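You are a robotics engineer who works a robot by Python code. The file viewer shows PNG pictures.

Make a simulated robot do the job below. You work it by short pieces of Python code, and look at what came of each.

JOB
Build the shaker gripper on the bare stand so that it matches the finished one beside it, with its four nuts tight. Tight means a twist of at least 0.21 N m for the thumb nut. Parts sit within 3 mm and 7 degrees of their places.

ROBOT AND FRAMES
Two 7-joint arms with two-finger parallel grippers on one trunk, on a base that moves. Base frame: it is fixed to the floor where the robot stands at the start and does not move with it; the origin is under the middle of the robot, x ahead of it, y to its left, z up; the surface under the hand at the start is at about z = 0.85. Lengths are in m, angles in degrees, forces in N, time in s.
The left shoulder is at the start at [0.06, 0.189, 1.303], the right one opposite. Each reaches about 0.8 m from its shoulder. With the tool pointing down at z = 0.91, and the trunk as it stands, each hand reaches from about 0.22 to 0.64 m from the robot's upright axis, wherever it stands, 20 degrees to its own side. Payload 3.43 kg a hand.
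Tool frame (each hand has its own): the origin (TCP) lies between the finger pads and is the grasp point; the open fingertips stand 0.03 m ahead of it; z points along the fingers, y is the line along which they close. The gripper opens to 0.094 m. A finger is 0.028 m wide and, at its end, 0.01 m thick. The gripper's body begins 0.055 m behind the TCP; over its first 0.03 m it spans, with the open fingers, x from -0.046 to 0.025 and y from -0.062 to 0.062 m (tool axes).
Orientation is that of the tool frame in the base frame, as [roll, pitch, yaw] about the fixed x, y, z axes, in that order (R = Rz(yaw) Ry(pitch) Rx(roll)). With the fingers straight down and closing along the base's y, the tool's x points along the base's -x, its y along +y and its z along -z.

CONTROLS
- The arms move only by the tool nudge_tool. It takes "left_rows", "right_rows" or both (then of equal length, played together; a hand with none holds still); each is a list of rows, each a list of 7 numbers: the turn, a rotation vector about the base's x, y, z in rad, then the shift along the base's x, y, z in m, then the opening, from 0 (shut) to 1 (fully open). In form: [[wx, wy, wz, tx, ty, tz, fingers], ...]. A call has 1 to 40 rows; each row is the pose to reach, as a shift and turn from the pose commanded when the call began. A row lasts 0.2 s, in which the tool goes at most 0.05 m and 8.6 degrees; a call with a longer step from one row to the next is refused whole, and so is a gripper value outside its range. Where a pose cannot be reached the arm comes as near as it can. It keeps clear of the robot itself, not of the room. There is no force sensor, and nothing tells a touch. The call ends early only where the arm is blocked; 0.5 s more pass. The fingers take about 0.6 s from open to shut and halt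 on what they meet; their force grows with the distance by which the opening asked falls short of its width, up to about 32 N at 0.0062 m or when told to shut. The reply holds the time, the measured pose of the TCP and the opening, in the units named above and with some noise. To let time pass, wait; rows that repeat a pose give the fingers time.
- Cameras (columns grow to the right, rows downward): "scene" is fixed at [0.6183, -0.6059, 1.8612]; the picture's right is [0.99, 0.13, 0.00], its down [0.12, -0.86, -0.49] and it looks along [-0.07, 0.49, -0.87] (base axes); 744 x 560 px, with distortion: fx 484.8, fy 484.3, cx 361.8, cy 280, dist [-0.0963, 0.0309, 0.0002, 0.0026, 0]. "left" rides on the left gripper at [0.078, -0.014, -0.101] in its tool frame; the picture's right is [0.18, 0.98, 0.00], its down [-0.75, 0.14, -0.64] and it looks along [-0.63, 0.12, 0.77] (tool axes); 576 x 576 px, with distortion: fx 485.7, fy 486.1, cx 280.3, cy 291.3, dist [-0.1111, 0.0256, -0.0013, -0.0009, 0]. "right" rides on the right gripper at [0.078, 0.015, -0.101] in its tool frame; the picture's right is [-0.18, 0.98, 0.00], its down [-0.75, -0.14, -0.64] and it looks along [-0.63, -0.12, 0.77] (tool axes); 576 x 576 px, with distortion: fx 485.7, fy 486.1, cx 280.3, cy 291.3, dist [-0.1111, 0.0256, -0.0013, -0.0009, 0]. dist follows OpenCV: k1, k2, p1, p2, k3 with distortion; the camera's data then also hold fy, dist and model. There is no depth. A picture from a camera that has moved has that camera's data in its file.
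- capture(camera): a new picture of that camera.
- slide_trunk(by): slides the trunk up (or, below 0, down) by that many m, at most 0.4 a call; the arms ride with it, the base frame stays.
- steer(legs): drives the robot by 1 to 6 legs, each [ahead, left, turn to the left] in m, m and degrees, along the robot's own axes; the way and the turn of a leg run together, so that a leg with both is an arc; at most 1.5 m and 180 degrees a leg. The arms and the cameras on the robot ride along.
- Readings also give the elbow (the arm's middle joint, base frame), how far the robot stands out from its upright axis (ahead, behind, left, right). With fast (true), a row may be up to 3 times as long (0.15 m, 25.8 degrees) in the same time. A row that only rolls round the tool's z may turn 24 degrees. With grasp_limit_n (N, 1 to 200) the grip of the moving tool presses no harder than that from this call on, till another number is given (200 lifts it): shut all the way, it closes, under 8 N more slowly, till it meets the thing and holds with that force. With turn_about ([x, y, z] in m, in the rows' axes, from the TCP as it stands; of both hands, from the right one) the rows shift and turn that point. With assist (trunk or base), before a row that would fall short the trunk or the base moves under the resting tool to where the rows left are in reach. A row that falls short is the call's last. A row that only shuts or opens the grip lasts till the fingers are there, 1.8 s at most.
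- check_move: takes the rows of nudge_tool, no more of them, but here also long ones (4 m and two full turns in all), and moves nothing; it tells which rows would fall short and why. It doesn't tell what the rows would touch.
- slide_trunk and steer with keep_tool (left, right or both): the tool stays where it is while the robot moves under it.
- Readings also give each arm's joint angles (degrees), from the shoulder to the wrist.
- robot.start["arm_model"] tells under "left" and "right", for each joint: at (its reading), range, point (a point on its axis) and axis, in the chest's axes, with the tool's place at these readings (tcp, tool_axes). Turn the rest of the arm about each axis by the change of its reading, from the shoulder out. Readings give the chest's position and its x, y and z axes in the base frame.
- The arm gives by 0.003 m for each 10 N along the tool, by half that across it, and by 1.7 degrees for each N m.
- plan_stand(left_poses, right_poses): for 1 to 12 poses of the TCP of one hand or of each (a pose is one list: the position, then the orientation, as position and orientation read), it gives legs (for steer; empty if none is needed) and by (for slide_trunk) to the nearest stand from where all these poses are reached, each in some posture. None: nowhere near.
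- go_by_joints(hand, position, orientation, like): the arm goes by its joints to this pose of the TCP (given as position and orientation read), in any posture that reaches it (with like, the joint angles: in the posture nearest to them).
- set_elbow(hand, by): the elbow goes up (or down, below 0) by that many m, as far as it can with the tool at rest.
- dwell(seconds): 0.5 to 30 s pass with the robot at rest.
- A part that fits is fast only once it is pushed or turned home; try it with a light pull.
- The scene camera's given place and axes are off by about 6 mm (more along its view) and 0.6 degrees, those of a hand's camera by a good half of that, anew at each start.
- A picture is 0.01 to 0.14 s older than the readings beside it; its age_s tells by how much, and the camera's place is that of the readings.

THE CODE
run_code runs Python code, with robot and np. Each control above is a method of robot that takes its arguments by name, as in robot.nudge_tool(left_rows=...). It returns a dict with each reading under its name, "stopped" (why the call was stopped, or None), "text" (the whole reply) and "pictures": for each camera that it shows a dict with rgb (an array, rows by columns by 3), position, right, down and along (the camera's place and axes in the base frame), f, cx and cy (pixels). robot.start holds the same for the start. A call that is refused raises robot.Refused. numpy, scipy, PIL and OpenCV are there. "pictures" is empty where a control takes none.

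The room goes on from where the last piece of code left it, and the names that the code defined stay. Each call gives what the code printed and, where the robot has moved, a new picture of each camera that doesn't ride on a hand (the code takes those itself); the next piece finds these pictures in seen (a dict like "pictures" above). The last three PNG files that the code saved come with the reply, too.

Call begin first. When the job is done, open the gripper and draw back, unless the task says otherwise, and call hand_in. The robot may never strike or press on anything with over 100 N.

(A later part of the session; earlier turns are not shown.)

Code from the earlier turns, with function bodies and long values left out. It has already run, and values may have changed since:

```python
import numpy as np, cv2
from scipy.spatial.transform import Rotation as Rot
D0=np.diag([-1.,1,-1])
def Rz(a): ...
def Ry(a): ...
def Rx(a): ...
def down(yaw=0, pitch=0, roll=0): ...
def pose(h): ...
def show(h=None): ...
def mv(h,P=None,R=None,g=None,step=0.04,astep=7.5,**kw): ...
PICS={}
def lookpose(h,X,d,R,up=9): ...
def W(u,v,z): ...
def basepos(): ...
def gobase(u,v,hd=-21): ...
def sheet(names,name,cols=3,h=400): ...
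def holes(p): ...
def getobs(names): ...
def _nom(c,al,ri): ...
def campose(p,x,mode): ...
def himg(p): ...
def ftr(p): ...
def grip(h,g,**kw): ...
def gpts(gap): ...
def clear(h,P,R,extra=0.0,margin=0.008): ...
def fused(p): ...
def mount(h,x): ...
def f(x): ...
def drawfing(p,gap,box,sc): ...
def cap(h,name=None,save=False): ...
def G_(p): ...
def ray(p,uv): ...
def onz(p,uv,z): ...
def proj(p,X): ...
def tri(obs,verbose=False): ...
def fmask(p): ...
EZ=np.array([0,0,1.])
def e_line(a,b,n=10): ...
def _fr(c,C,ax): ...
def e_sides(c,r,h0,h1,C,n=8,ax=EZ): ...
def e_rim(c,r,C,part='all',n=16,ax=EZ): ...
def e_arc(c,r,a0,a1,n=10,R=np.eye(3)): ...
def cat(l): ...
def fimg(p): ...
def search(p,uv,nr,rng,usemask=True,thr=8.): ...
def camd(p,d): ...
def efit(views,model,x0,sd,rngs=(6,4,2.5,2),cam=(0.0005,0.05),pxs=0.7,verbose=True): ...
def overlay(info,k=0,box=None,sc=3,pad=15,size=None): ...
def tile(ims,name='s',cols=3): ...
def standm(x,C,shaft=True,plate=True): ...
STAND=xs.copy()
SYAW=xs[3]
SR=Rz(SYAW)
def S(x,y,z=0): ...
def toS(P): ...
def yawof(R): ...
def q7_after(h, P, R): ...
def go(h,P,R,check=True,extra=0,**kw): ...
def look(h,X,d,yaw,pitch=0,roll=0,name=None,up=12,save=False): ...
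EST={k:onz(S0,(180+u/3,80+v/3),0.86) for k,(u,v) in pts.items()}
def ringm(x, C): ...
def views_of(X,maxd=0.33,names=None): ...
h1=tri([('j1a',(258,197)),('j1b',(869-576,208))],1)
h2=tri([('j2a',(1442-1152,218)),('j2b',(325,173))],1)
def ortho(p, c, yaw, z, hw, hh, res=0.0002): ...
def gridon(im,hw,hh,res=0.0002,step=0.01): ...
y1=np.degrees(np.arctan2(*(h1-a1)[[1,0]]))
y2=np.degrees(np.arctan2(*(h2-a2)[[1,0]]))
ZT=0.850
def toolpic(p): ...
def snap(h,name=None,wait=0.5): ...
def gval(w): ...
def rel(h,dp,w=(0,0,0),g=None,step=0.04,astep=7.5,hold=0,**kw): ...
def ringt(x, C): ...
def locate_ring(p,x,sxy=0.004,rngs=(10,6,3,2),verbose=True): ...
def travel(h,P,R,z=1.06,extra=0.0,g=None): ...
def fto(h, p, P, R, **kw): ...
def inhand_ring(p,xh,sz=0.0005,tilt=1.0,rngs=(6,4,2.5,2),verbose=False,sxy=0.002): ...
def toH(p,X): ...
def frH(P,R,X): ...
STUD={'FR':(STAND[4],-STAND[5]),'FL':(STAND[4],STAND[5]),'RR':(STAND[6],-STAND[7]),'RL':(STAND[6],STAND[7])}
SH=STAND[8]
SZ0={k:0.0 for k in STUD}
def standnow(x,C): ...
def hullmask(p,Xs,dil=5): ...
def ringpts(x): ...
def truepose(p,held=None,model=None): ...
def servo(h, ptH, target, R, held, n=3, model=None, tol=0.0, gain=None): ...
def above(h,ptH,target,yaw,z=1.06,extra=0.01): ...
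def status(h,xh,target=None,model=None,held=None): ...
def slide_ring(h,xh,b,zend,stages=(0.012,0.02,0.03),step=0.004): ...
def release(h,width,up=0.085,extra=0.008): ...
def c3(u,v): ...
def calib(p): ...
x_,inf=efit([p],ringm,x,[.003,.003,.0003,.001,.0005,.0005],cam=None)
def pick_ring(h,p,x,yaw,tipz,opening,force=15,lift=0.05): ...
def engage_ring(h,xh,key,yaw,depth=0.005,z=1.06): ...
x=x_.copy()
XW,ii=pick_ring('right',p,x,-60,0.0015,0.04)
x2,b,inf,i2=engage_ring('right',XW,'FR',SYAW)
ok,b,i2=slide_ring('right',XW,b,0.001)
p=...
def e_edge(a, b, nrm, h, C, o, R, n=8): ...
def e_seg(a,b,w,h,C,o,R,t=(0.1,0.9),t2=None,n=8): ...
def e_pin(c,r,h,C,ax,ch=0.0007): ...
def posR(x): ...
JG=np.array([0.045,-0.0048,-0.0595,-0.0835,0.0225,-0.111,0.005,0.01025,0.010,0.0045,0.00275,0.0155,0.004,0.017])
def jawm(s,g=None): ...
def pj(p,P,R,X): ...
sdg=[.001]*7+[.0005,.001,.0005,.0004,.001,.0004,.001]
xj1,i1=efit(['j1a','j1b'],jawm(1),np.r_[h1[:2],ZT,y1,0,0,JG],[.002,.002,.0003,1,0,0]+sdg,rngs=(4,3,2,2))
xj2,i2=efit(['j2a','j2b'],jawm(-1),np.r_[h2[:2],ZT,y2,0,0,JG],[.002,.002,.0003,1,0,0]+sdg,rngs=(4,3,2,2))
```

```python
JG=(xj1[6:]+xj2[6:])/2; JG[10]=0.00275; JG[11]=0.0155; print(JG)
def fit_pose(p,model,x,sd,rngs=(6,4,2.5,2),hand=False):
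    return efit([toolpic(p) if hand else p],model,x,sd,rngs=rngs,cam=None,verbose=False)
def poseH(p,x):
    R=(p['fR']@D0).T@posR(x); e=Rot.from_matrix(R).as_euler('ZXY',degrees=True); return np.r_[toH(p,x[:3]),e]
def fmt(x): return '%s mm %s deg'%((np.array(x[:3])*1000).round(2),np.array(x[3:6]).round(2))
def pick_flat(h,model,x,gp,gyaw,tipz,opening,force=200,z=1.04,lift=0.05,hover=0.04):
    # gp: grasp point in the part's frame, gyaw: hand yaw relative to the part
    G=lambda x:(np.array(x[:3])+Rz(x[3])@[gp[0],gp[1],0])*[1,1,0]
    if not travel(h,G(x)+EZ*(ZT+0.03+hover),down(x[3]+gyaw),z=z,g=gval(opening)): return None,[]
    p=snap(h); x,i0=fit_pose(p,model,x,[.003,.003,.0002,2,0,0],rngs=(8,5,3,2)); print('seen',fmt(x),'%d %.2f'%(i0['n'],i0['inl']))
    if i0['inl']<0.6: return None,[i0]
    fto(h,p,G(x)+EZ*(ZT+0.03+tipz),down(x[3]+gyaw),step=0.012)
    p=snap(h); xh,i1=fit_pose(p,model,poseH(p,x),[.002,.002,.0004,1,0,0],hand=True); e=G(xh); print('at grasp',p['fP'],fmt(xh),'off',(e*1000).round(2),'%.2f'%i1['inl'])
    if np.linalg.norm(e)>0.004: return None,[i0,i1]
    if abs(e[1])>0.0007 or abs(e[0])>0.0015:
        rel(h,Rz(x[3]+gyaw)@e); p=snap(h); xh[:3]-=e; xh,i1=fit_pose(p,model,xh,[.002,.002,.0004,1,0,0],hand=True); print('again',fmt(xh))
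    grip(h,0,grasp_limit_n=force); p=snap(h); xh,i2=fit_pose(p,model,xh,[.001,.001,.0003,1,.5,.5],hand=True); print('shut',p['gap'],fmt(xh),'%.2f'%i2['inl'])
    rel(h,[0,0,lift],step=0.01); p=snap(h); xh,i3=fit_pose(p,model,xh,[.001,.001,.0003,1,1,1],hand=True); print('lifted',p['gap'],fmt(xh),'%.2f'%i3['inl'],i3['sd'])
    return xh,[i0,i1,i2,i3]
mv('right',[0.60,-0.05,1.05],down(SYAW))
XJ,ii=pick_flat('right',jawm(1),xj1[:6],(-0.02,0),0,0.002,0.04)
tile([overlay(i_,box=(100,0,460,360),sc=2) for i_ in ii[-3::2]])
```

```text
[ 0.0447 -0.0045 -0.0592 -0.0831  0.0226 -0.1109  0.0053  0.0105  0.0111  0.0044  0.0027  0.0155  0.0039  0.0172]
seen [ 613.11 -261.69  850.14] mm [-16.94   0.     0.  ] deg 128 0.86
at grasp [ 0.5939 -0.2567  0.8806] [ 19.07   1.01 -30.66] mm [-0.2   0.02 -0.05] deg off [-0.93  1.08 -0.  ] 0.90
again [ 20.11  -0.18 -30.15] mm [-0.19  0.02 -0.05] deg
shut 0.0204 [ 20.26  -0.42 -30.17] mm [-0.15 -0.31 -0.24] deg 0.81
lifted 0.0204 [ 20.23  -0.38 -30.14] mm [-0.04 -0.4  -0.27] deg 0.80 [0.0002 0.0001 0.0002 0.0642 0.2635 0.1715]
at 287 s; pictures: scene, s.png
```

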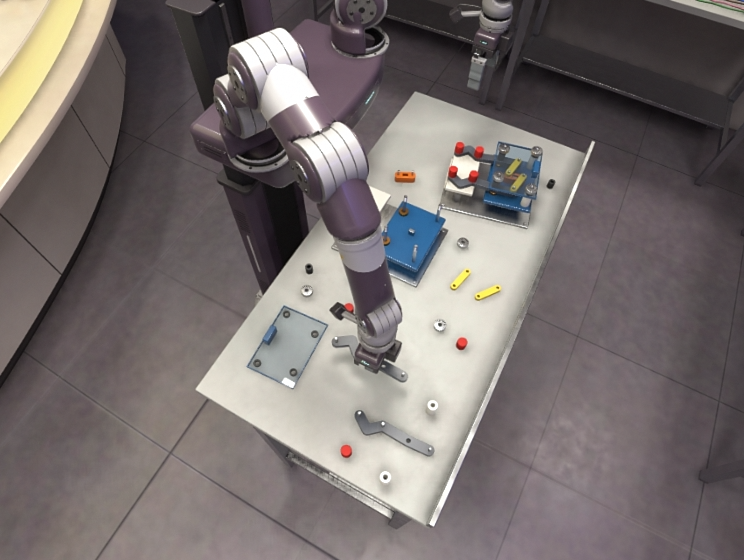

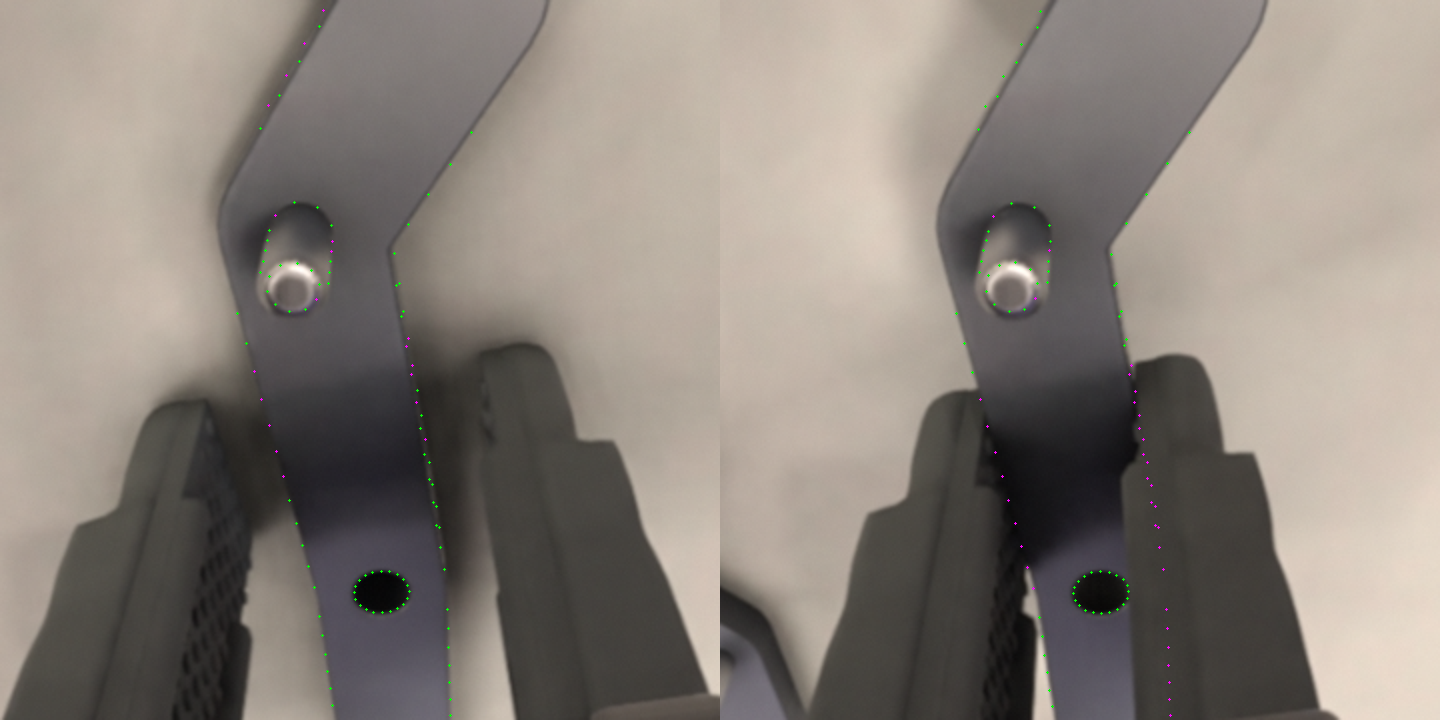

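```python
def jawpts(x,s):
    q=JG; o=np.array(x[:3]); R=posR(x); P=[(q[0],s*q[1]),(0,0),(q[2],0),(q[3],s*q[4]),(q[5],s*q[6])]; out=[]
    for a,b in zip(P[:-1],P[1:]):
        out.append(np.vstack([ringpts(np.r_[o+R@np.r_[v,0],q[8],q[7]]) for v in(a,b)]))
    for v,r in((P[0],.003),(P[2],.004),(P[4],.004)): out.append(ringpts(np.r_[o+R@np.r_[v,q[8]],.0175,r]))
    return out
def hullmask(p,Xs,dil=5):
    m=np.zeros((576,576),np.uint8)
    for X in Xs:
        uv=proj(p,X); uv=uv[uv[:,0]>-499]
        if len(uv)>2: cv2.fillConvexPoly(m,cv2.convexHull(uv.round().astype(np.int32)),1)
    return cv2.dilate(m,np.ones((dil,dil),np.uint8))>0
def Rfor(xh,yaw,level=False):
    # tool orientation that gives the held part this yaw (and makes it level)
    Rp=posR(xh) if level else Rz(xh[3]); return Rz(yaw)@Rp.T@D0
def status_flat(h,model,xh,maskf,smodel=None):
    p=snap(h); x2,i2=fit_pose(p,model,xh,[.001,.001,.0005,1,1,1],hand=True); P,Rt,inf=truepose(p,maskf(x2),smodel)
    b=toS(frH(P,Rt,x2[:3]))*1000; e=Rot.from_matrix(SR.T@Rt@D0@posR(x2)).as_euler('ZXY',degrees=True)
    print('in hand',fmt(x2),'%.2f'%i2['inl'],'| in S',b.round(2),e.round(2),'gap',p['gap'],'fit',inf['n'],'%.2f'%inf['inl']); return x2,b,e,i2,inf
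JA=np.degrees(np.arctan2(-JG[1],JG[0])); print(JA)
rel('right',[0,0,0.13]); gobase(0.19,0.33)
tg=S(*STUD['FL'],SH+0.004); R=Rfor(XJ,SYAW+JA)
print(travel('right',tg-R@D0@XJ[:3],R,z=1.05))
x2,b,e,i2,inf=status_flat('right',jawm(1),XJ,lambda x:jawpts(x,1))
inf=servo('right',(XJ[:3]+x2[:3])/2,tg,R,jawpts(XJ,1))
tile([overlay(inf,box=(0,0,576,420),sc=2)])
```

```text
5.8154306175334485
base (array([0.1884, 0.3304]), -21.1) None
True
in hand [ 20.17  -0.19 -29.95] mm [-0.    0.21 -0.26] deg 0.90 | in S [-45.42  52.28  64.56] [6.18 0.13 0.15] gap 0.0204 fit 70 0.94
 err [ 0.59 -2.29  2.25] rot [-0.03 -0.42 -0.32] cam d [-0.7 -0.2 -0.5] n 70 inl 0.94
 err [ 0.31 -0.63 -0.88] rot [-0.04  0.05  0.23] cam d [-0.1 -0.   0. ] n 75 inl 0.93
 err [ 0.85 -0.55 -0.58] rot [-0.04  0.07  0.22] cam d [-0.5 -0.  -0.1] n 73 inl 0.96
at 297 s; pictures: scene, s.png
```

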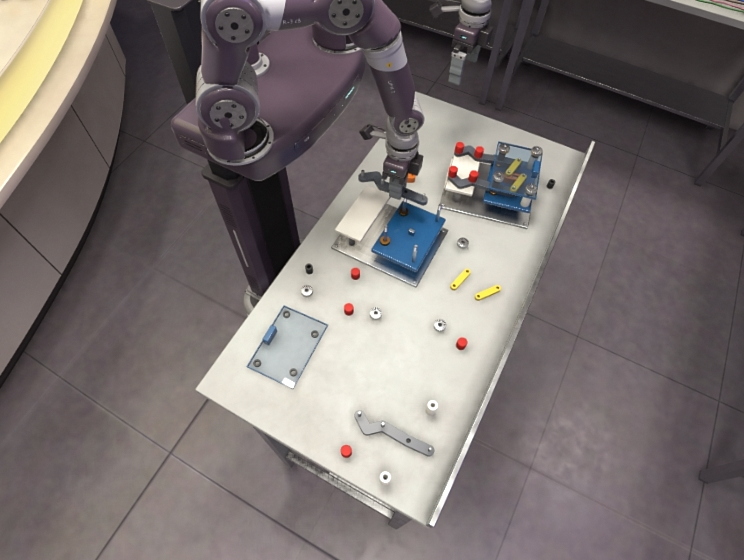

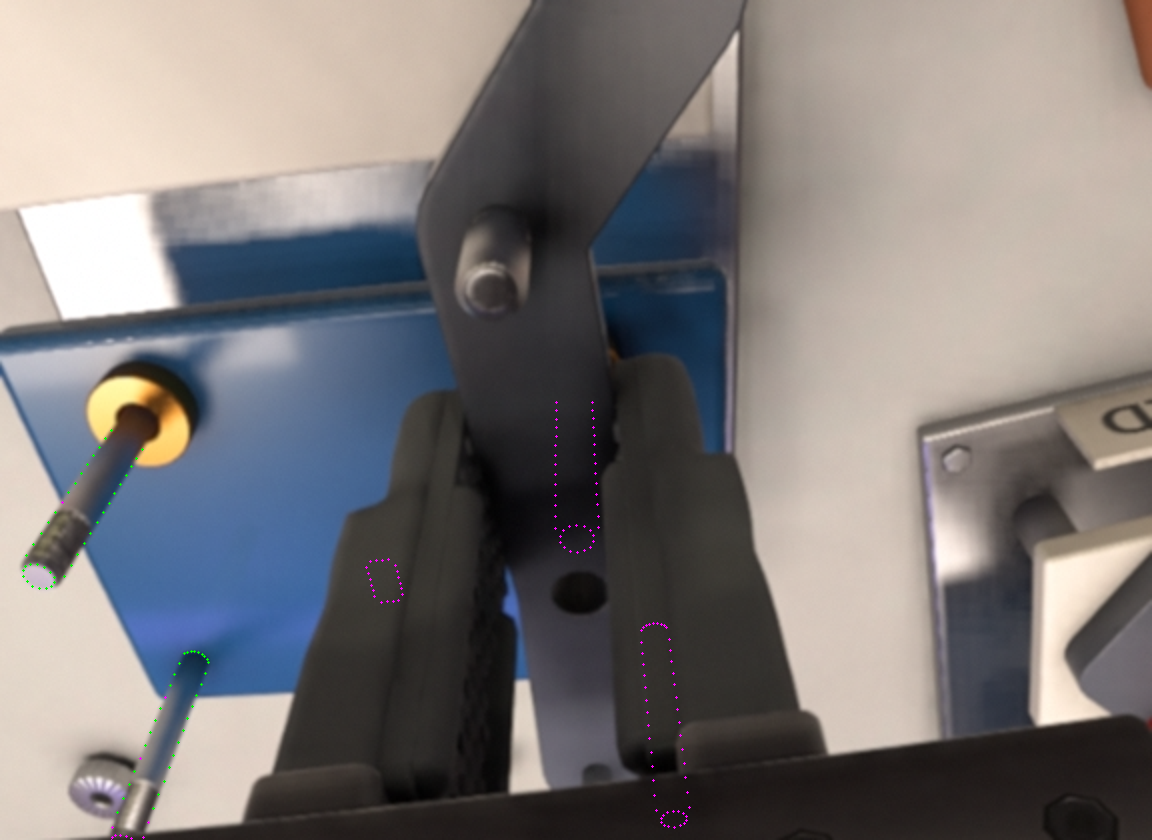

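```python
def servo(h,ptH,target,R,held,hs=(0.007,0.0055,0.004,0.0025),model=None,start=None):
    # target: where ptH touches; the hand now hovers at hs[0] above it. Ends at hs[-1].
    for it in range(len(hs)-1):
        p=snap(h); P,Rt,inf=truepose(p,held,model); e=np.array(target)+EZ*hs[it]-frH(P,Rt,ptH); w=Rot.from_matrix(R@Rt.T).as_rotvec()
        print(' err',(e@SR*1000).round(2),'rot',np.degrees(w).round(2),'cam d',(inf['D'][0][:3]@SR*1000).round(1),'n',inf['n'],'inl %.2f'%inf['inl'])
        k=1.0 if (it==0 or np.linalg.norm(e)>0.0015) else 1/(it+0.7); wc=w*(1.0 if it==0 else 0.4)
        c=e*k-np.cross(wc,Rt@D0@np.array(ptH))+EZ*(hs[it+1]-hs[it])
        rel(h,c,wc)
    return inf
rel('right',[0,0,0.003])
tg=S(*STUD['FL'],SH); pt=(XJ[:3]+x2[:3])/2
inf=servo('right',pt,tg,R,jawpts(XJ,1))
rel('right',[0,0,-0.0075],step=0.002)
x2,b,e,i2,inf=status_flat('right',jawm(1),XJ,lambda x:jawpts(x,1))
tile([overlay(i2,box=(100,0,460,360),sc=2)])
```

```text
err [ 0.96 -0.55 -0.7 ] rot [-0.02  0.09  0.27] cam d [0.2 0.4 0.1] n 77 inl 0.96
 err [-0.05  0.05  0.36] rot [-0.05 -0.04 -0.29] cam d [-0.6  0.2 -0. ] n 78 inl 0.97
 err [0.16 0.03 0.23] rot [ 0.   -0.04 -0.32] cam d [ 0.3 -0.9  0.9] n 74 inl 0.95
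in hand [ 20.2   -0.26 -29.99] mm [ 0.07 -0.01 -0.22] deg 0.82 | in S [-45.13  49.54  58.03] [ 6.21 -0.01 -0.19] gap 0.0204 fit 66 0.98
at 302 s; pictures: scene, s.png
```

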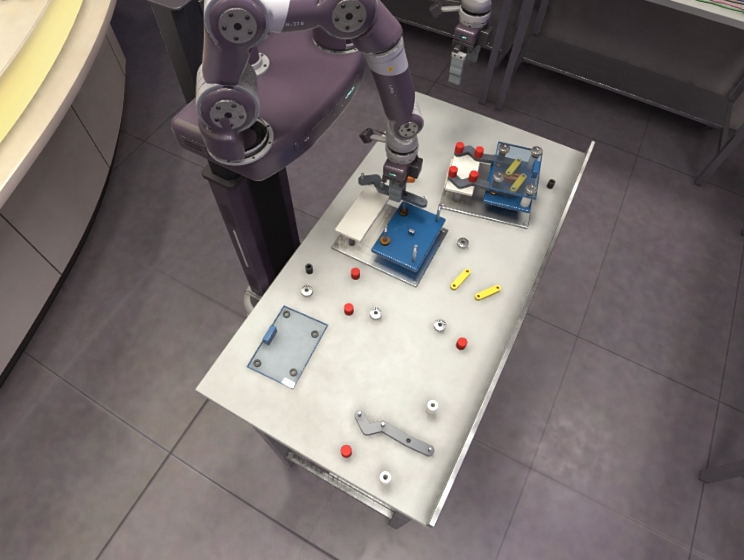

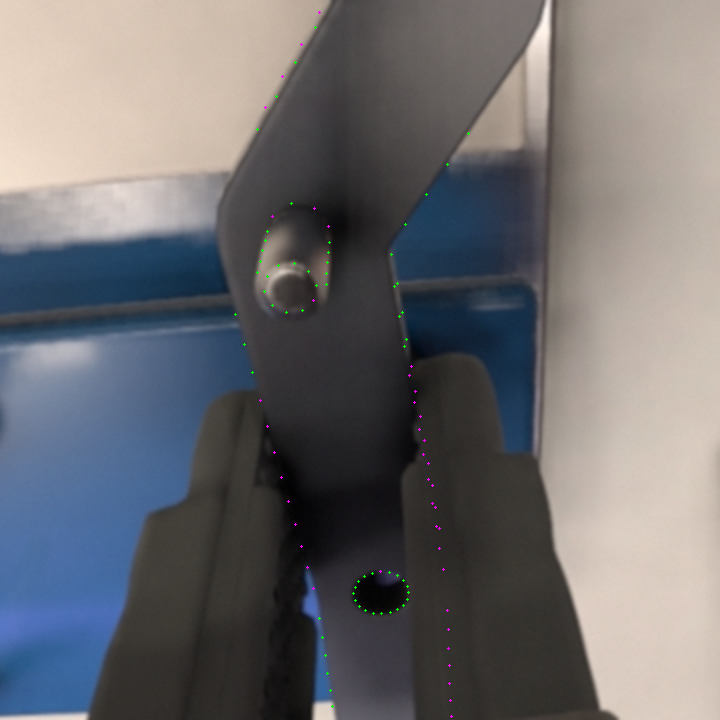

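```python
def slide_flat(h,model,xh,maskf,b,e,zend,yaw,stages=(0.012,0.018,0.016,0.01),step=0.004,smodel=None):
    k=0; i2=None
    while b[2]/1000-zend>0.0007 and k<6:
        d=min(stages[min(k,len(stages)-1)],b[2]/1000-zend); z0=b[2]; k+=1
        w=np.array([0,0,np.radians(yaw-e[0])*0.7]); P,R=pose(h)
        r=rel(h,np.array([0,0,-d])-np.cross(w,R@D0@xh[:3]),w,step=step); x2,b,e,i2,inf=status_flat(h,model,xh,maskf,smodel)
        if r['stopped'] or (z0-b[2])/1000<d-0.002 or np.linalg.norm(x2[:3]-xh[:3])>0.002: print('HELD UP'); return False,b,e,i2
    return True,b,e,i2
ok,b,e,i2=slide_flat('right',jawm(1),XJ,lambda x:jawpts(x,1),b,e,0.0085,JA)
tile([overlay(i2,box=(0,0,576,420),sc=2)])
```

```text
in hand [ 20.21  -0.16 -30.07] mm [ 0.08  0.21 -0.31] deg 0.85 | in S [-44.96  50.37  44.99] [ 5.73  0.16 -0.31] gap 0.0204 fit 47 0.98
in hand [ 20.21  -0.18 -29.98] mm [ 0.07  0.32 -0.28] deg 0.88 | in S [-44.62  50.49  28.45] [ 5.68  0.27 -0.26] gap 0.0204 fit 29 0.97
in hand [ 20.1   -0.19 -30.29] mm [0.03 0.46 0.05] deg 0.85 | in S [-44.55  50.26  12.52] [5.67 0.39 0.07] gap 0.0204 fit 15 1.00
in hand [ 20.16  -0.16 -30.27] mm [ 0.07  0.59 -0.01] deg 0.82 | in S [-45.54  49.91   8.75] [5.74 0.65 0.06] gap 0.0204 fit 9 1.00
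at 309 s; pictures: scene, s.png
```

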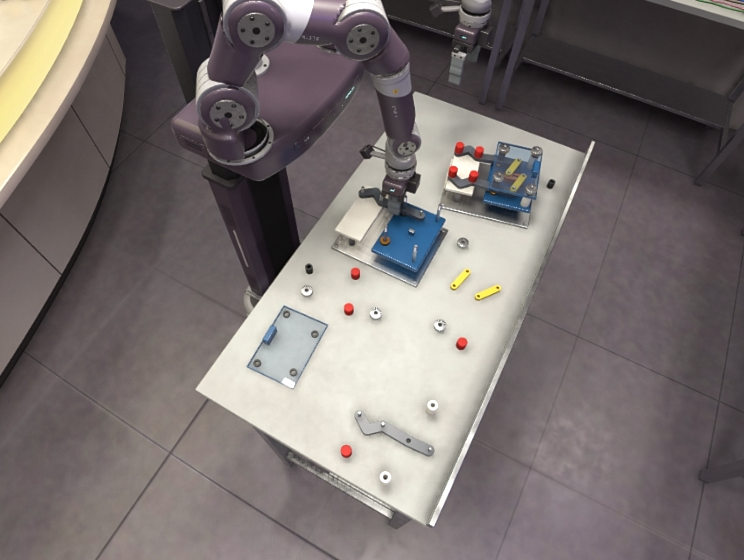

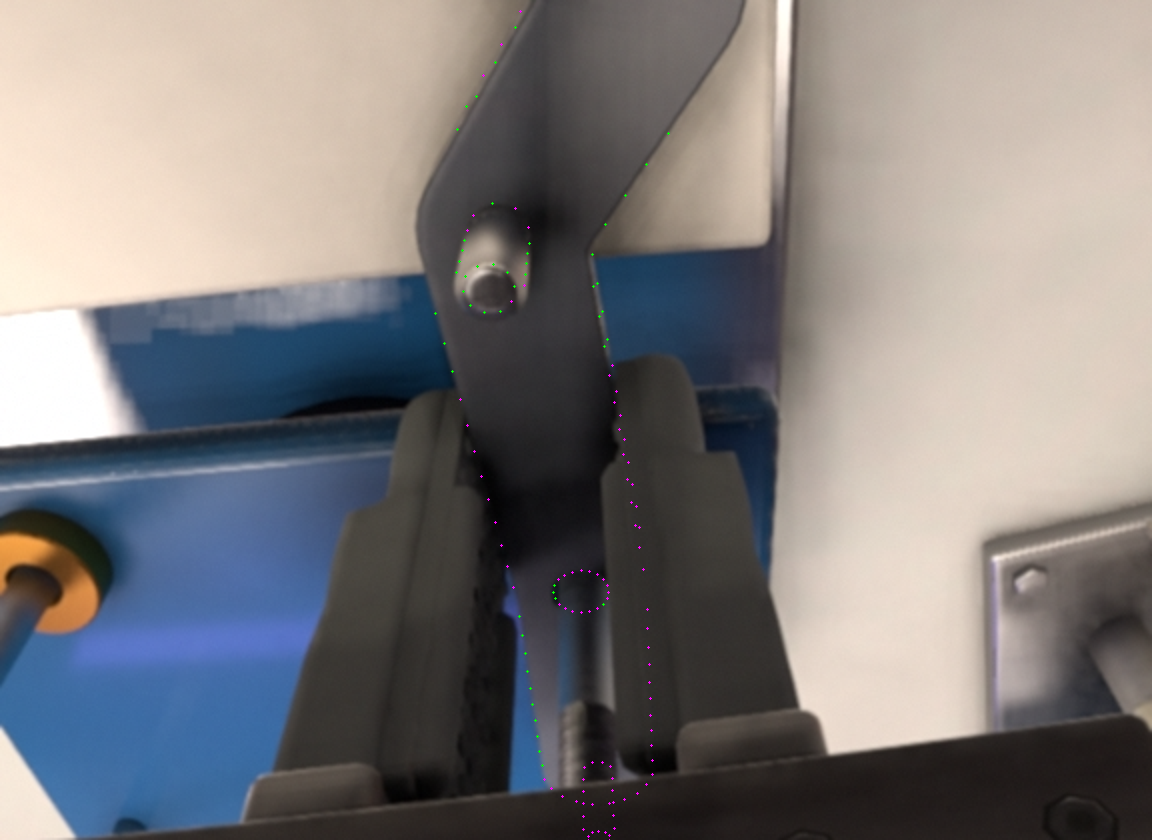

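```python
rel('right',[0,0,-0.0008]); release('right',0.021,up=0.10); SZ0['FL']=0.022
def fix(p,model=None):
    # picture with its camera pose corrected against the stand
    P,Rt,inf=truepose(p,None,model); q=dict(p); q['P'],q['R']=camd(p,inf['D'][0]); q['fP'],q['fR']=P,Rt; return q
def SP(x): return np.r_[toS(x[:3]),x[3]-SYAW,x[4:6]]
def PS(x): return np.r_[S(*x[:3]),x[3]+SYAW,x[4:6]]
p=fix(snap('right','chk')); xl,il=fit_pose(p,jawm(1),PS(np.r_[STUD['FL'],0.008,JA,0,0]),[.0004,.0004,.001,1,.5,.5]); print(fmt(SP(xl)),il['n'],il['inl'])
go('right',W(0.55,0.05,1.06),down(-21)); gobase(0.25,0.26)
XJ,ii=pick_flat('right',jawm(-1),xj2[:6],(-0.02,0),0,0.003,0.04)
tile([overlay(il,box=(0,0,576,420),sc=1.5),overlay(ii[-1],box=(100,0,460,420),sc=1.5)])
```

```text
[-45.14  49.52   8.21] mm [ 5.62  0.19 -0.07] deg 118 0.8898305084745762
base (array([0.2532, 0.256 ]), -21.1) None
seen [ 682.06 -394.55  849.99] mm [-22.07   0.     0.  ] deg 141 0.79
at grasp [ 0.6645 -0.3875  0.883 ] [ 19.47  -0.57 -32.83] mm [-0.4  -0.05 -0.09] deg off [-0.53 -0.43 -0.  ] 0.81
shut 0.0202 [ 19.66  -0.34 -32.75] mm [-0.1  -0.02 -0.16] deg 0.82
lifted 0.0202 [ 19.76  -0.36 -32.85] mm [-0.1  -0.1  -0.26] deg 0.84 [0.0002 0.0001 0.0002 0.069  0.2628 0.1829]
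at 325 s; pictures: scene, s.png
```

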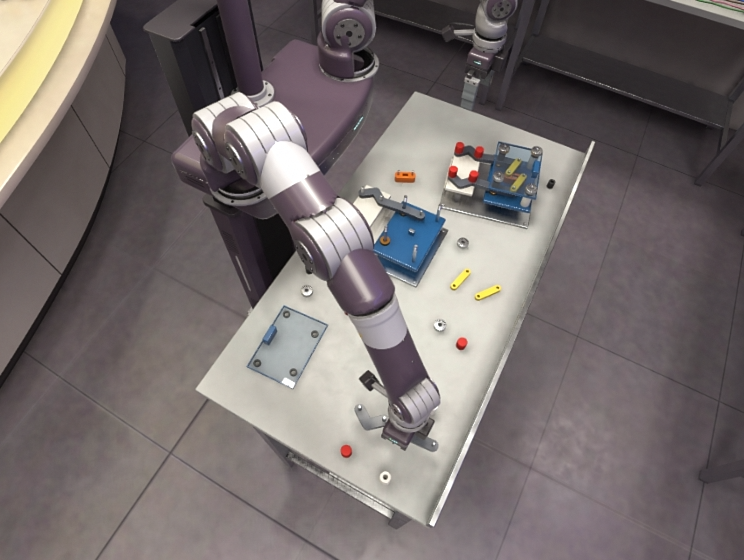

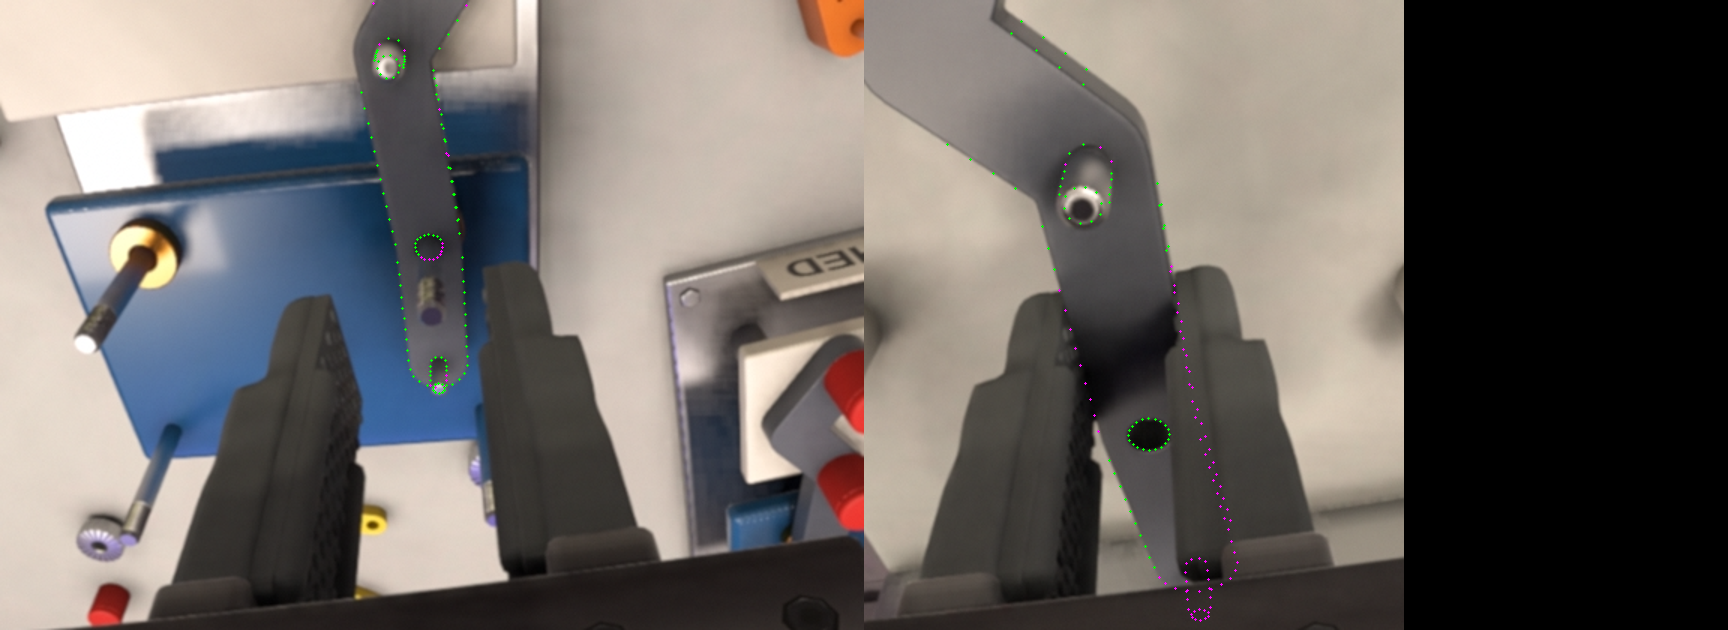

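```python
rel('right',[0,0,0.13]); gobase(0.19,0.33)
tg=S(*STUD['FR'],SH); R=Rfor(XJ,SYAW-JA); mk=lambda x:jawpts(x,-1)
assert travel('right',tg+EZ*0.007-R@D0@XJ[:3],R,z=1.05)
x2,b,e,i2,inf=status_flat('right',jawm(-1),XJ,mk)
inf=servo('right',(XJ[:3]+x2[:3])/2,tg,R,mk(XJ))
rel('right',[0,0,-0.0075],step=0.002)
x2,b,e,i2,_=status_flat('right',jawm(-1),XJ,mk)
tile([overlay(inf,box=(0,0,576,420),sc=1.5),overlay(i2,box=(100,0,460,420),sc=1.5)])
```

```text
base (array([0.1912, 0.3332]), -21.0) None
in hand [ 19.76  -0.3  -32.8 ] mm [-0.03 -0.04 -0.18] deg 0.86 | in S [-44.83 -49.01  69.74] [-5.81 -0.12 -0.22] gap 0.0202 fit 74 0.88
 err [ 0.22 -0.83 -0.04] rot [0.12 0.04 0.06] cam d [ 0.7 -0.3 -0.2] n 71 inl 0.89
 err [1.36 0.39 0.19] rot [0.15 0.03 0.08] cam d [ 0.2  0.6 -0. ] n 65 inl 0.94
 err [ 0.96 -0.12  0.42] rot [-0.33 -0.09  0.02] cam d [-0.   0.3 -0.3] n 63 inl 0.92
in hand [ 19.71  -0.24 -32.84] mm [ 0.05  0.07 -0.1 ] deg 0.84 | in S [-44.75 -49.06  57.54] [-5.85  0.17  0.14] gap 0.0202 fit 56 0.88
at 338 s; pictures: scene, s.png
```

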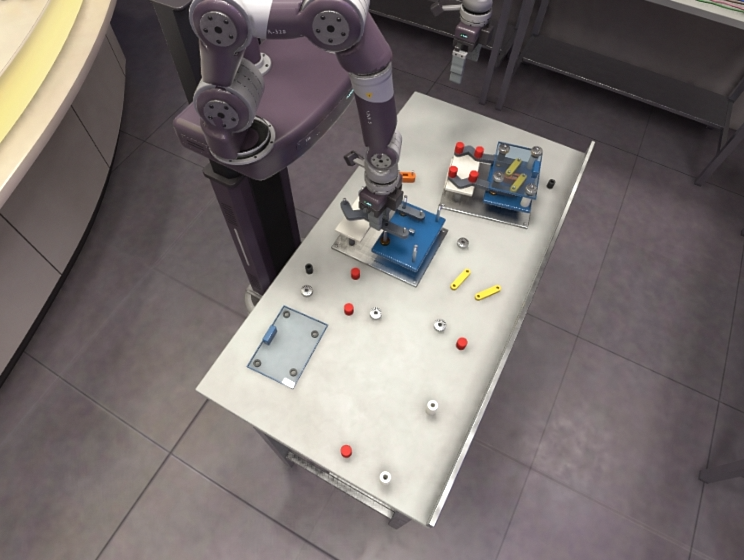

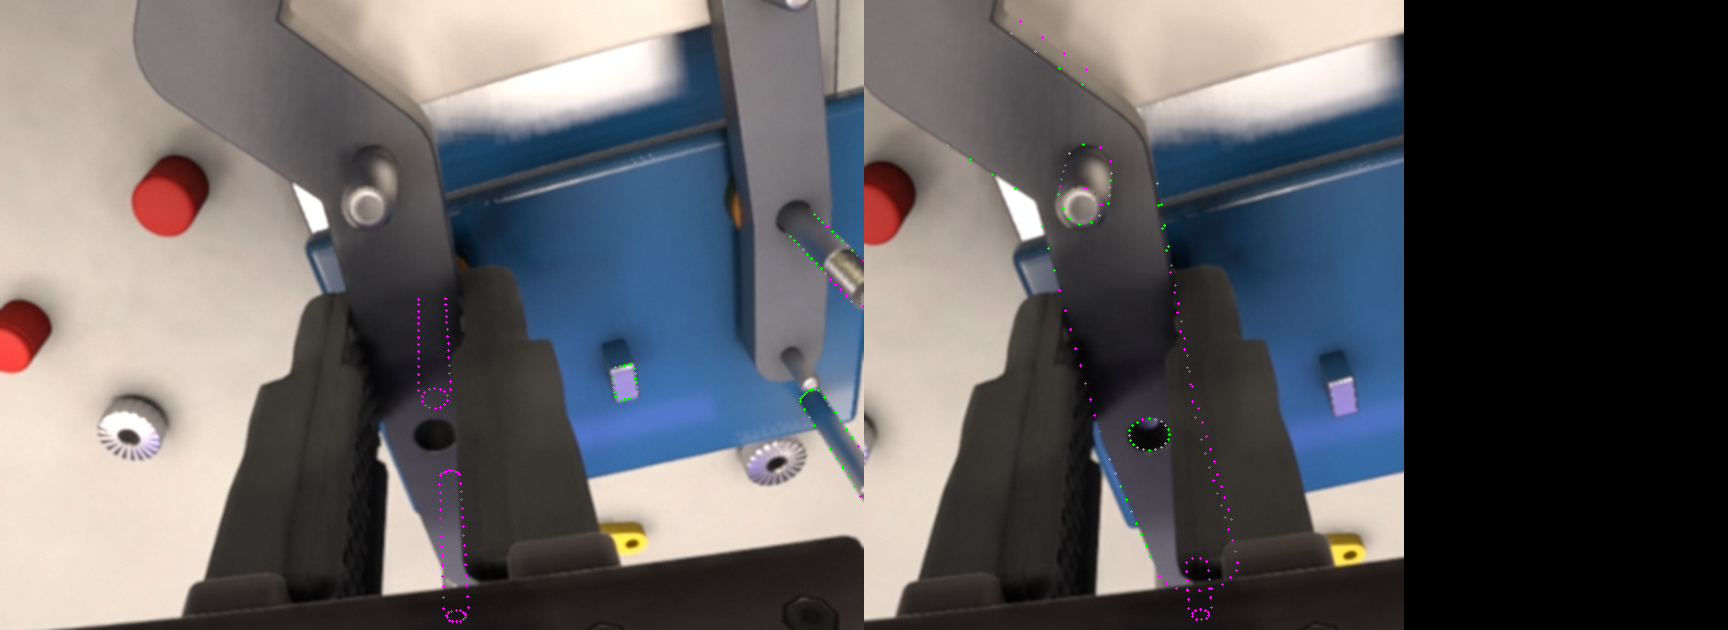

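```python
ok,b,e,i2=slide_flat('right',jawm(-1),XJ,mk,b,e,0.0085,-JA)
assert ok
rel('right',[0,0,-0.0008]); release('right',0.021,up=0.10); SZ0['FR']=0.022
p=fix(snap('right','chk')); xr,ir=fit_pose(p,jawm(-1),PS(np.r_[STUD['FR'],0.008,-JA,0,0]),[.0004,.0004,.001,1,.5,.5]); print(fmt(SP(xr)),ir['n'],ir['inl'])
go('right',W(0.52,0.0,1.10),down(-21)); gobase(0.11,0.33)
c=EST['crank']; print(c)
go('left',[0.58,0.33,1.08],down(-21))
look('left',c,0.26,-80,name='k2',up=14); look('left',c,0.24,0,name='k1',up=14); show()
tile([overlay(ir,box=(0,0,576,420),sc=1)]+[PICS[n]['rgb'][:420] for n in('k1','k2') if n in PICS])
```

```text
in hand [ 19.69  -0.22 -32.88] mm [ 0.06  0.15 -0.13] deg 0.78 | in S [-44.71 -49.13  46.81] [-5.88  0.18 -0.07] gap 0.0202 fit 43 0.91
in hand [ 19.72  -0.27 -32.98] mm [-0.    0.1  -0.07] deg 0.86 | in S [-45.19 -49.22  28.46] [-5.91  0.16  0.12] gap 0.0202 fit 25 0.84
in hand [ 19.67  -0.22 -32.85] mm [ 0.    0.09 -0.03] deg 0.86 | in S [-45.   -49.16  12.1 ] [-5.52  0.27 -0.1 ] gap 0.0202 fit 28 0.93
in hand [ 19.83  -0.2  -33.02] mm [ 0.08  0.07 -0.15] deg 0.80 | in S [-45.14 -49.11   8.8 ] [-5.5   0.18 -0.1 ] gap 0.0202 fit 24 0.71
[-44.7  -49.6    8.16] mm [-5.65 -0.28 -0.14] deg 123 0.7723577235772358
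base (array([0.1138, 0.3308]), -20.9) None
[0.6033 0.2979 0.868 ]
left [0.5766, 0.2914, 0.9886] [179.7, 0.1, -179.6] gap 0.0939 q [-9.8, 27.4, 34.0, 118.9, 43.1, -0.4, -11.9]
right [0.4077, -0.1633, 1.0972] [180.0, -0.1, 158.7] gap 0.0291 q [29.4, 5.5, 38.4, 109.0, 0.2, 27.1, -29.4]
t 359.6 base [0.2251, 0.2679, -20.9] chest [0.2261, 0.2688, 1.2794] stopped None
at 360 s; pictures: scene, s.png
```

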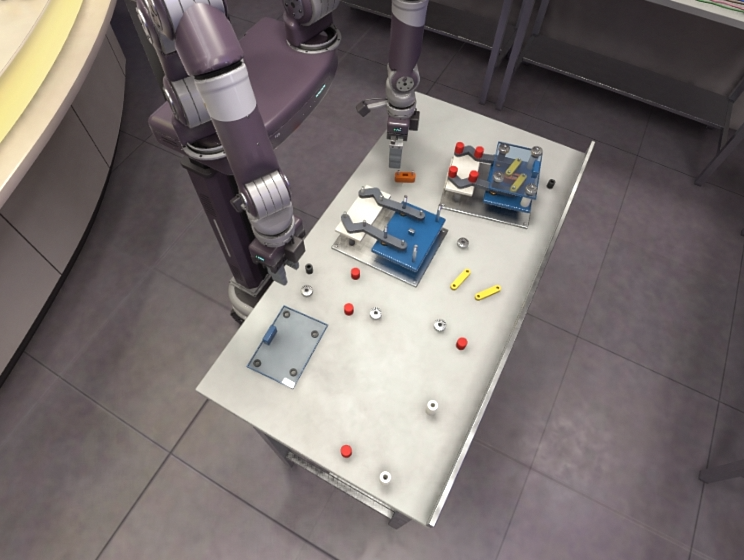

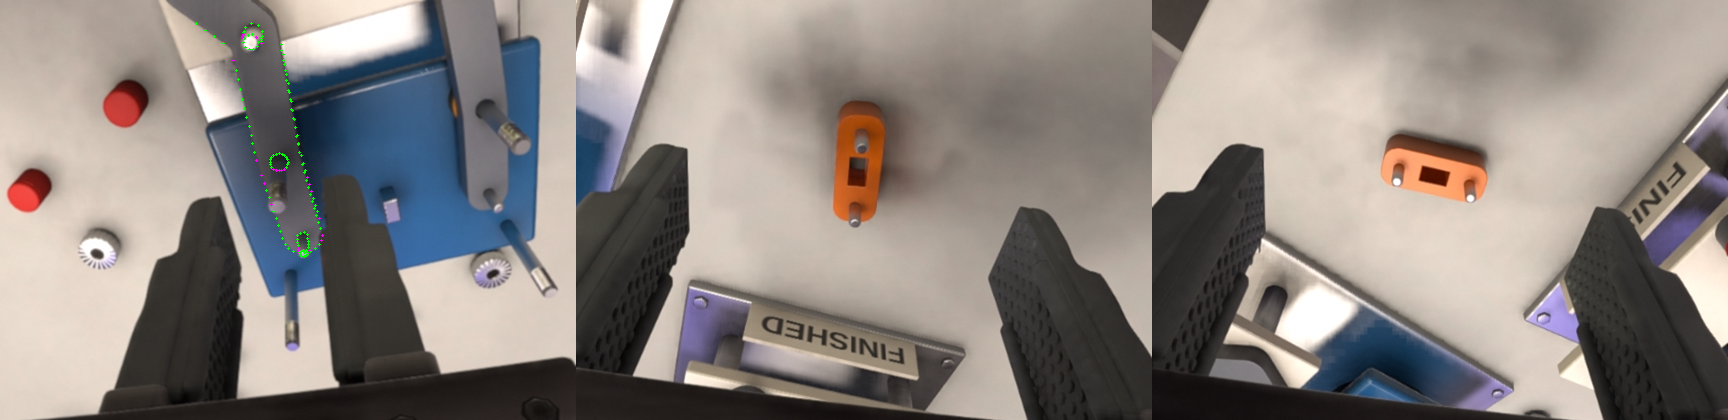

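```python
pa=tri([('k1',(861-576,146)),('k2',(1397-1152,181))],1); pb=tri([('k1',(854-576,221)),('k2',(1470-1152,197))],1)
CG=np.array([0.027,0.011,0.0185,0.0073,0.0043,0.019,0.00275,0.0155])
def crankm(x,C):
    q=x[6:] if len(x)>6 else CG; o=np.array(x[:3]); R=posR(x); ax=R[:,2]; a,b,h=q[:3]; T3=lambda v:o+R@np.r_[v,h]; E=[]
    for s in(-1,1):
        E+=[e_edge((-a+0.009,s*b),(a-0.009,s*b),(0,s),h,C,o,R,12),e_edge((s*a,-0.003),(s*a,0.003),(s,0),h,C,o,R,4),
            e_line(T3((-q[3]*.8,s*q[4])),T3((q[3]*.8,s*q[4])),8),e_line(T3((s*q[3],-q[4]*.65)),T3((s*q[3],q[4]*.65)),5),e_pin(T3((s*q[5],0)),q[6],q[7],C,ax)]
    return cat(E)
c=(pa+pb)/2; yk=np.degrees(np.arctan2(*(pb-pa)[[1,0]])); print(c,yk,np.linalg.norm(pa-pb))
xk,ik_=efit(['k1','k2'],crankm,np.r_[c[:2],ZT,yk,0,0,CG],[.001,.001,.0003,1,0,0,.002,.001,.002,.001,.0007,.0005,.0004,.001],rngs=(5,3,2,2)); print(xk)
tile([overlay(ik_,0,size=700),overlay(ik_,1,size=700)])
```

```text
[0.5851 0.2964 0.8833] [[0.3, -0.4], [0.3, 0.3]]
[0.6227 0.3008 0.8833] [[0.4, -0.6], [0.4, 0.6]]
[0.6039 0.2986 0.8833] 6.656979447099355 0.03783103081312635
fit n 224 inl 0.92 med 0.12
[0.6039 0.2989 0.85   6.681  0.     0.     0.0278 0.0108 0.0195 0.0075 0.0044 0.0189 0.0029 0.0156]
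at 360 s; pictures: s.png
```

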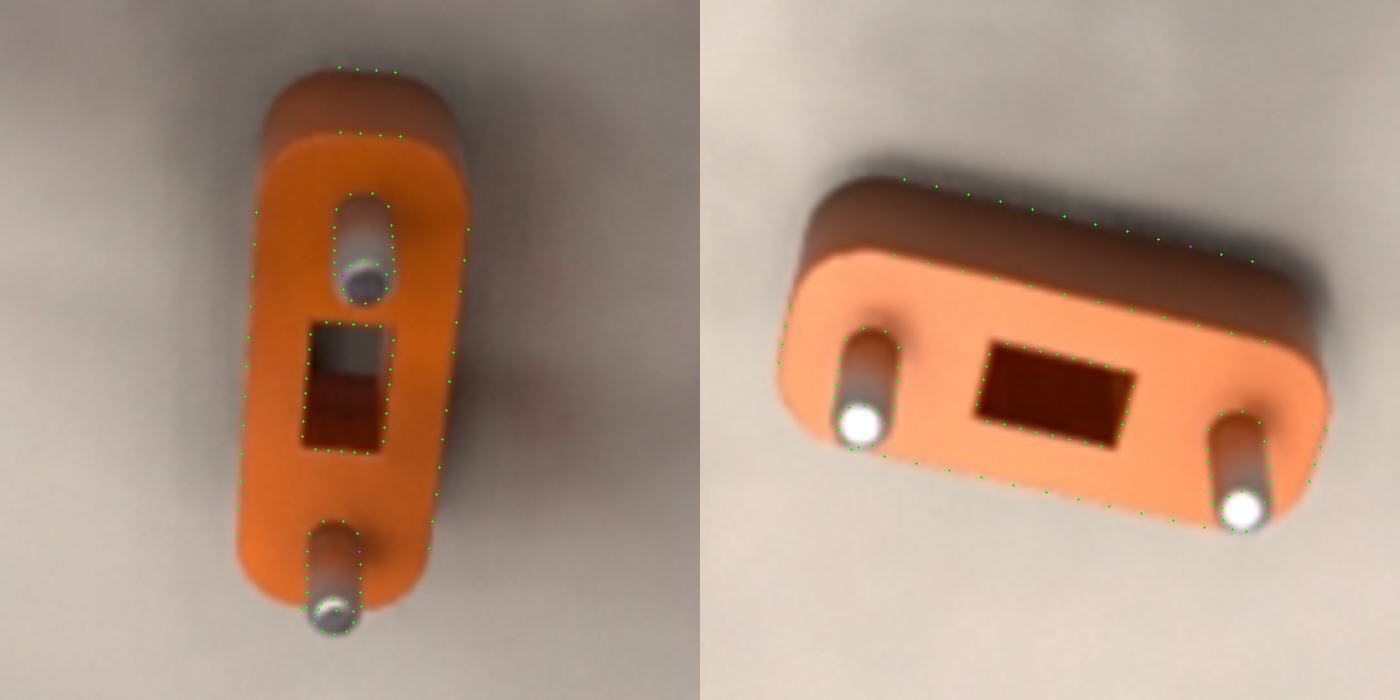

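```python
CG=xk[6:].copy(); CG[2]=0.019
XK,ii=pick_flat('left',crankm,xk[:6],(0,0),0,0.005,0.04,z=0.96,hover=0.045); show('left')
def crankpts(x):
    o=np.array(x[:3]); R=posR(x); out=[np.array([o+R@[a*CG[0],b*CG[1],z] for a in(-1,1) for b in(-1,1) for z in(0,CG[2])])]
    return out+[ringpts(np.r_[o+R@[s*CG[5],0,CG[2]],0.016,0.003]) for s in(-1,1)]
if XK is not None:
    tg=S(0,0,STAND[12]); R=Rfor(XK,SYAW)
    assert travel('left',tg+EZ*0.02-R@D0@XK[:3],R,z=1.04)
    x2,b,e,i2,inf=status_flat('left',crankm,XK,crankpts); show('left')
    tile([overlay(ii[-1],size=630),overlay(inf,box=(0,0,576,420),sc=1.5)])
```

```text
seen [604.73 298.61 850.08] mm [6.69 0.   0.  ] deg 104 0.94
at grasp [0.6047 0.2979 0.8844] [ -0.23   0.67 -33.84] mm [ 0.08 -0.05  0.11] deg off [-0.23  0.67 -0.  ] 0.95
shut 0.0213 [ -1.08  -0.05 -33.9 ] mm [ 0.03 -0.03  0.29] deg 0.90
lifted 0.0213 [ -1.07  -0.16 -33.91] mm [ 0.01 -0.23  0.3 ] deg 0.91 [0.0001 0.0001 0.0002 0.1257 0.3042 0.1831]
left [0.603, 0.2987, 0.935] [179.8, 0.0, -173.6] gap 0.0213 q [-5.4, 32.4, 46.2, 101.5, 42.5, -0.1, -9.6]
t 367.0 base [0.2251, 0.2679, -20.9] chest [0.2264, 0.2687, 1.2791] stopped None
in hand [ -1.34  -0.04 -33.76] mm [0.14 0.09 0.31] deg 0.93 | in S [-0.04  0.82 36.75] [ 0.15 -0.15  0.48] gap 0.0213 fit 136 0.93
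left [0.6384, 0.0761, 0.9797] [-179.7, -0.1, 159.8] gap 0.0213 q [-29.0, 47.6, 26.6, 74.0, 0.5, 31.8, 29.6]
t 372.1 base [0.2251, 0.2679, -20.9] chest [0.2269, 0.2685, 1.2799] stopped None
at 372 s; pictures: scene, s.png
```

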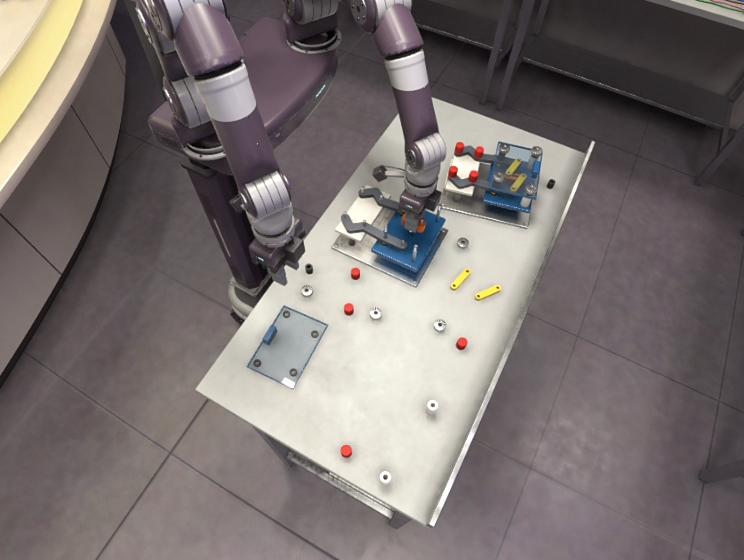

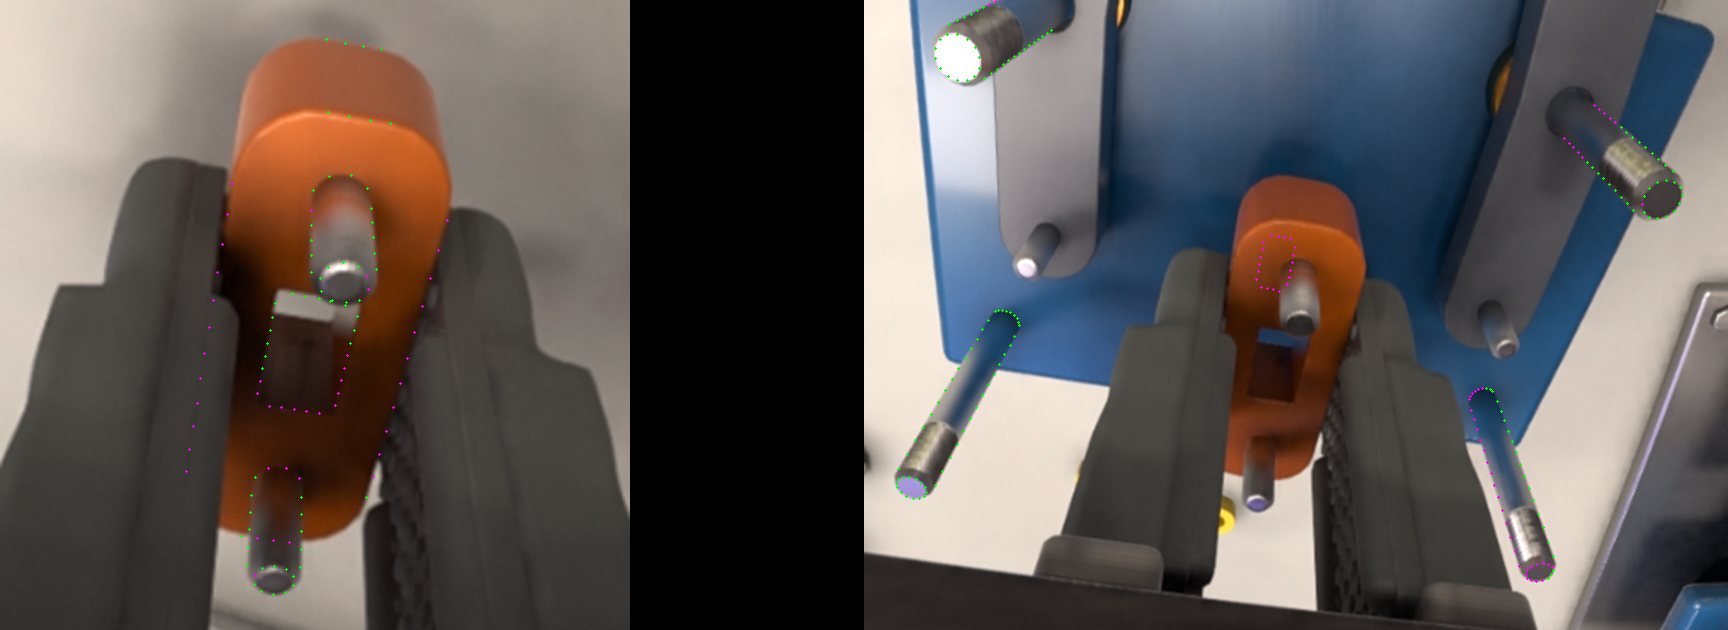

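```python
XK=(XK+x2)/2; R=Rfor(XK,SYAW)
rel('left',[0,0,0.007-(b[2]/1000-STAND[12])],step=0.005)
inf=servo('left',XK[:3],tg,R,crankpts(XK))
rel('left',[0,0,-0.0065],step=0.0015)
x2,b,e,i2,_=status_flat('left',crankm,XK,crankpts)
tile([overlay(i2,size=630)])
```

```text
err [ 0.11 -0.01 -0.17] rot [ 0.17 -0.19 -0.07] cam d [-0.  -0.6  0.3] n 126 inl 0.90
 err [0.48 0.49 0.27] rot [-0.49  0.23 -0.13] cam d [-1.1 -0.7 -0.2] n 119 inl 0.89
 err [ 0.42 -0.22 -0.22] rot [-0.11  0.25 -0.08] cam d [-0.  -0.6 -0.1] n 117 inl 0.92
in hand [ -1.53  -0.19 -33.72] mm [ 0.11 -0.31  1.12] deg 0.88 | in S [-0.39  0.11 11.  ] [ 0.13 -0.13  0.97] gap 0.0213 fit 96 0.89
at 378 s; pictures: scene, s.png
```

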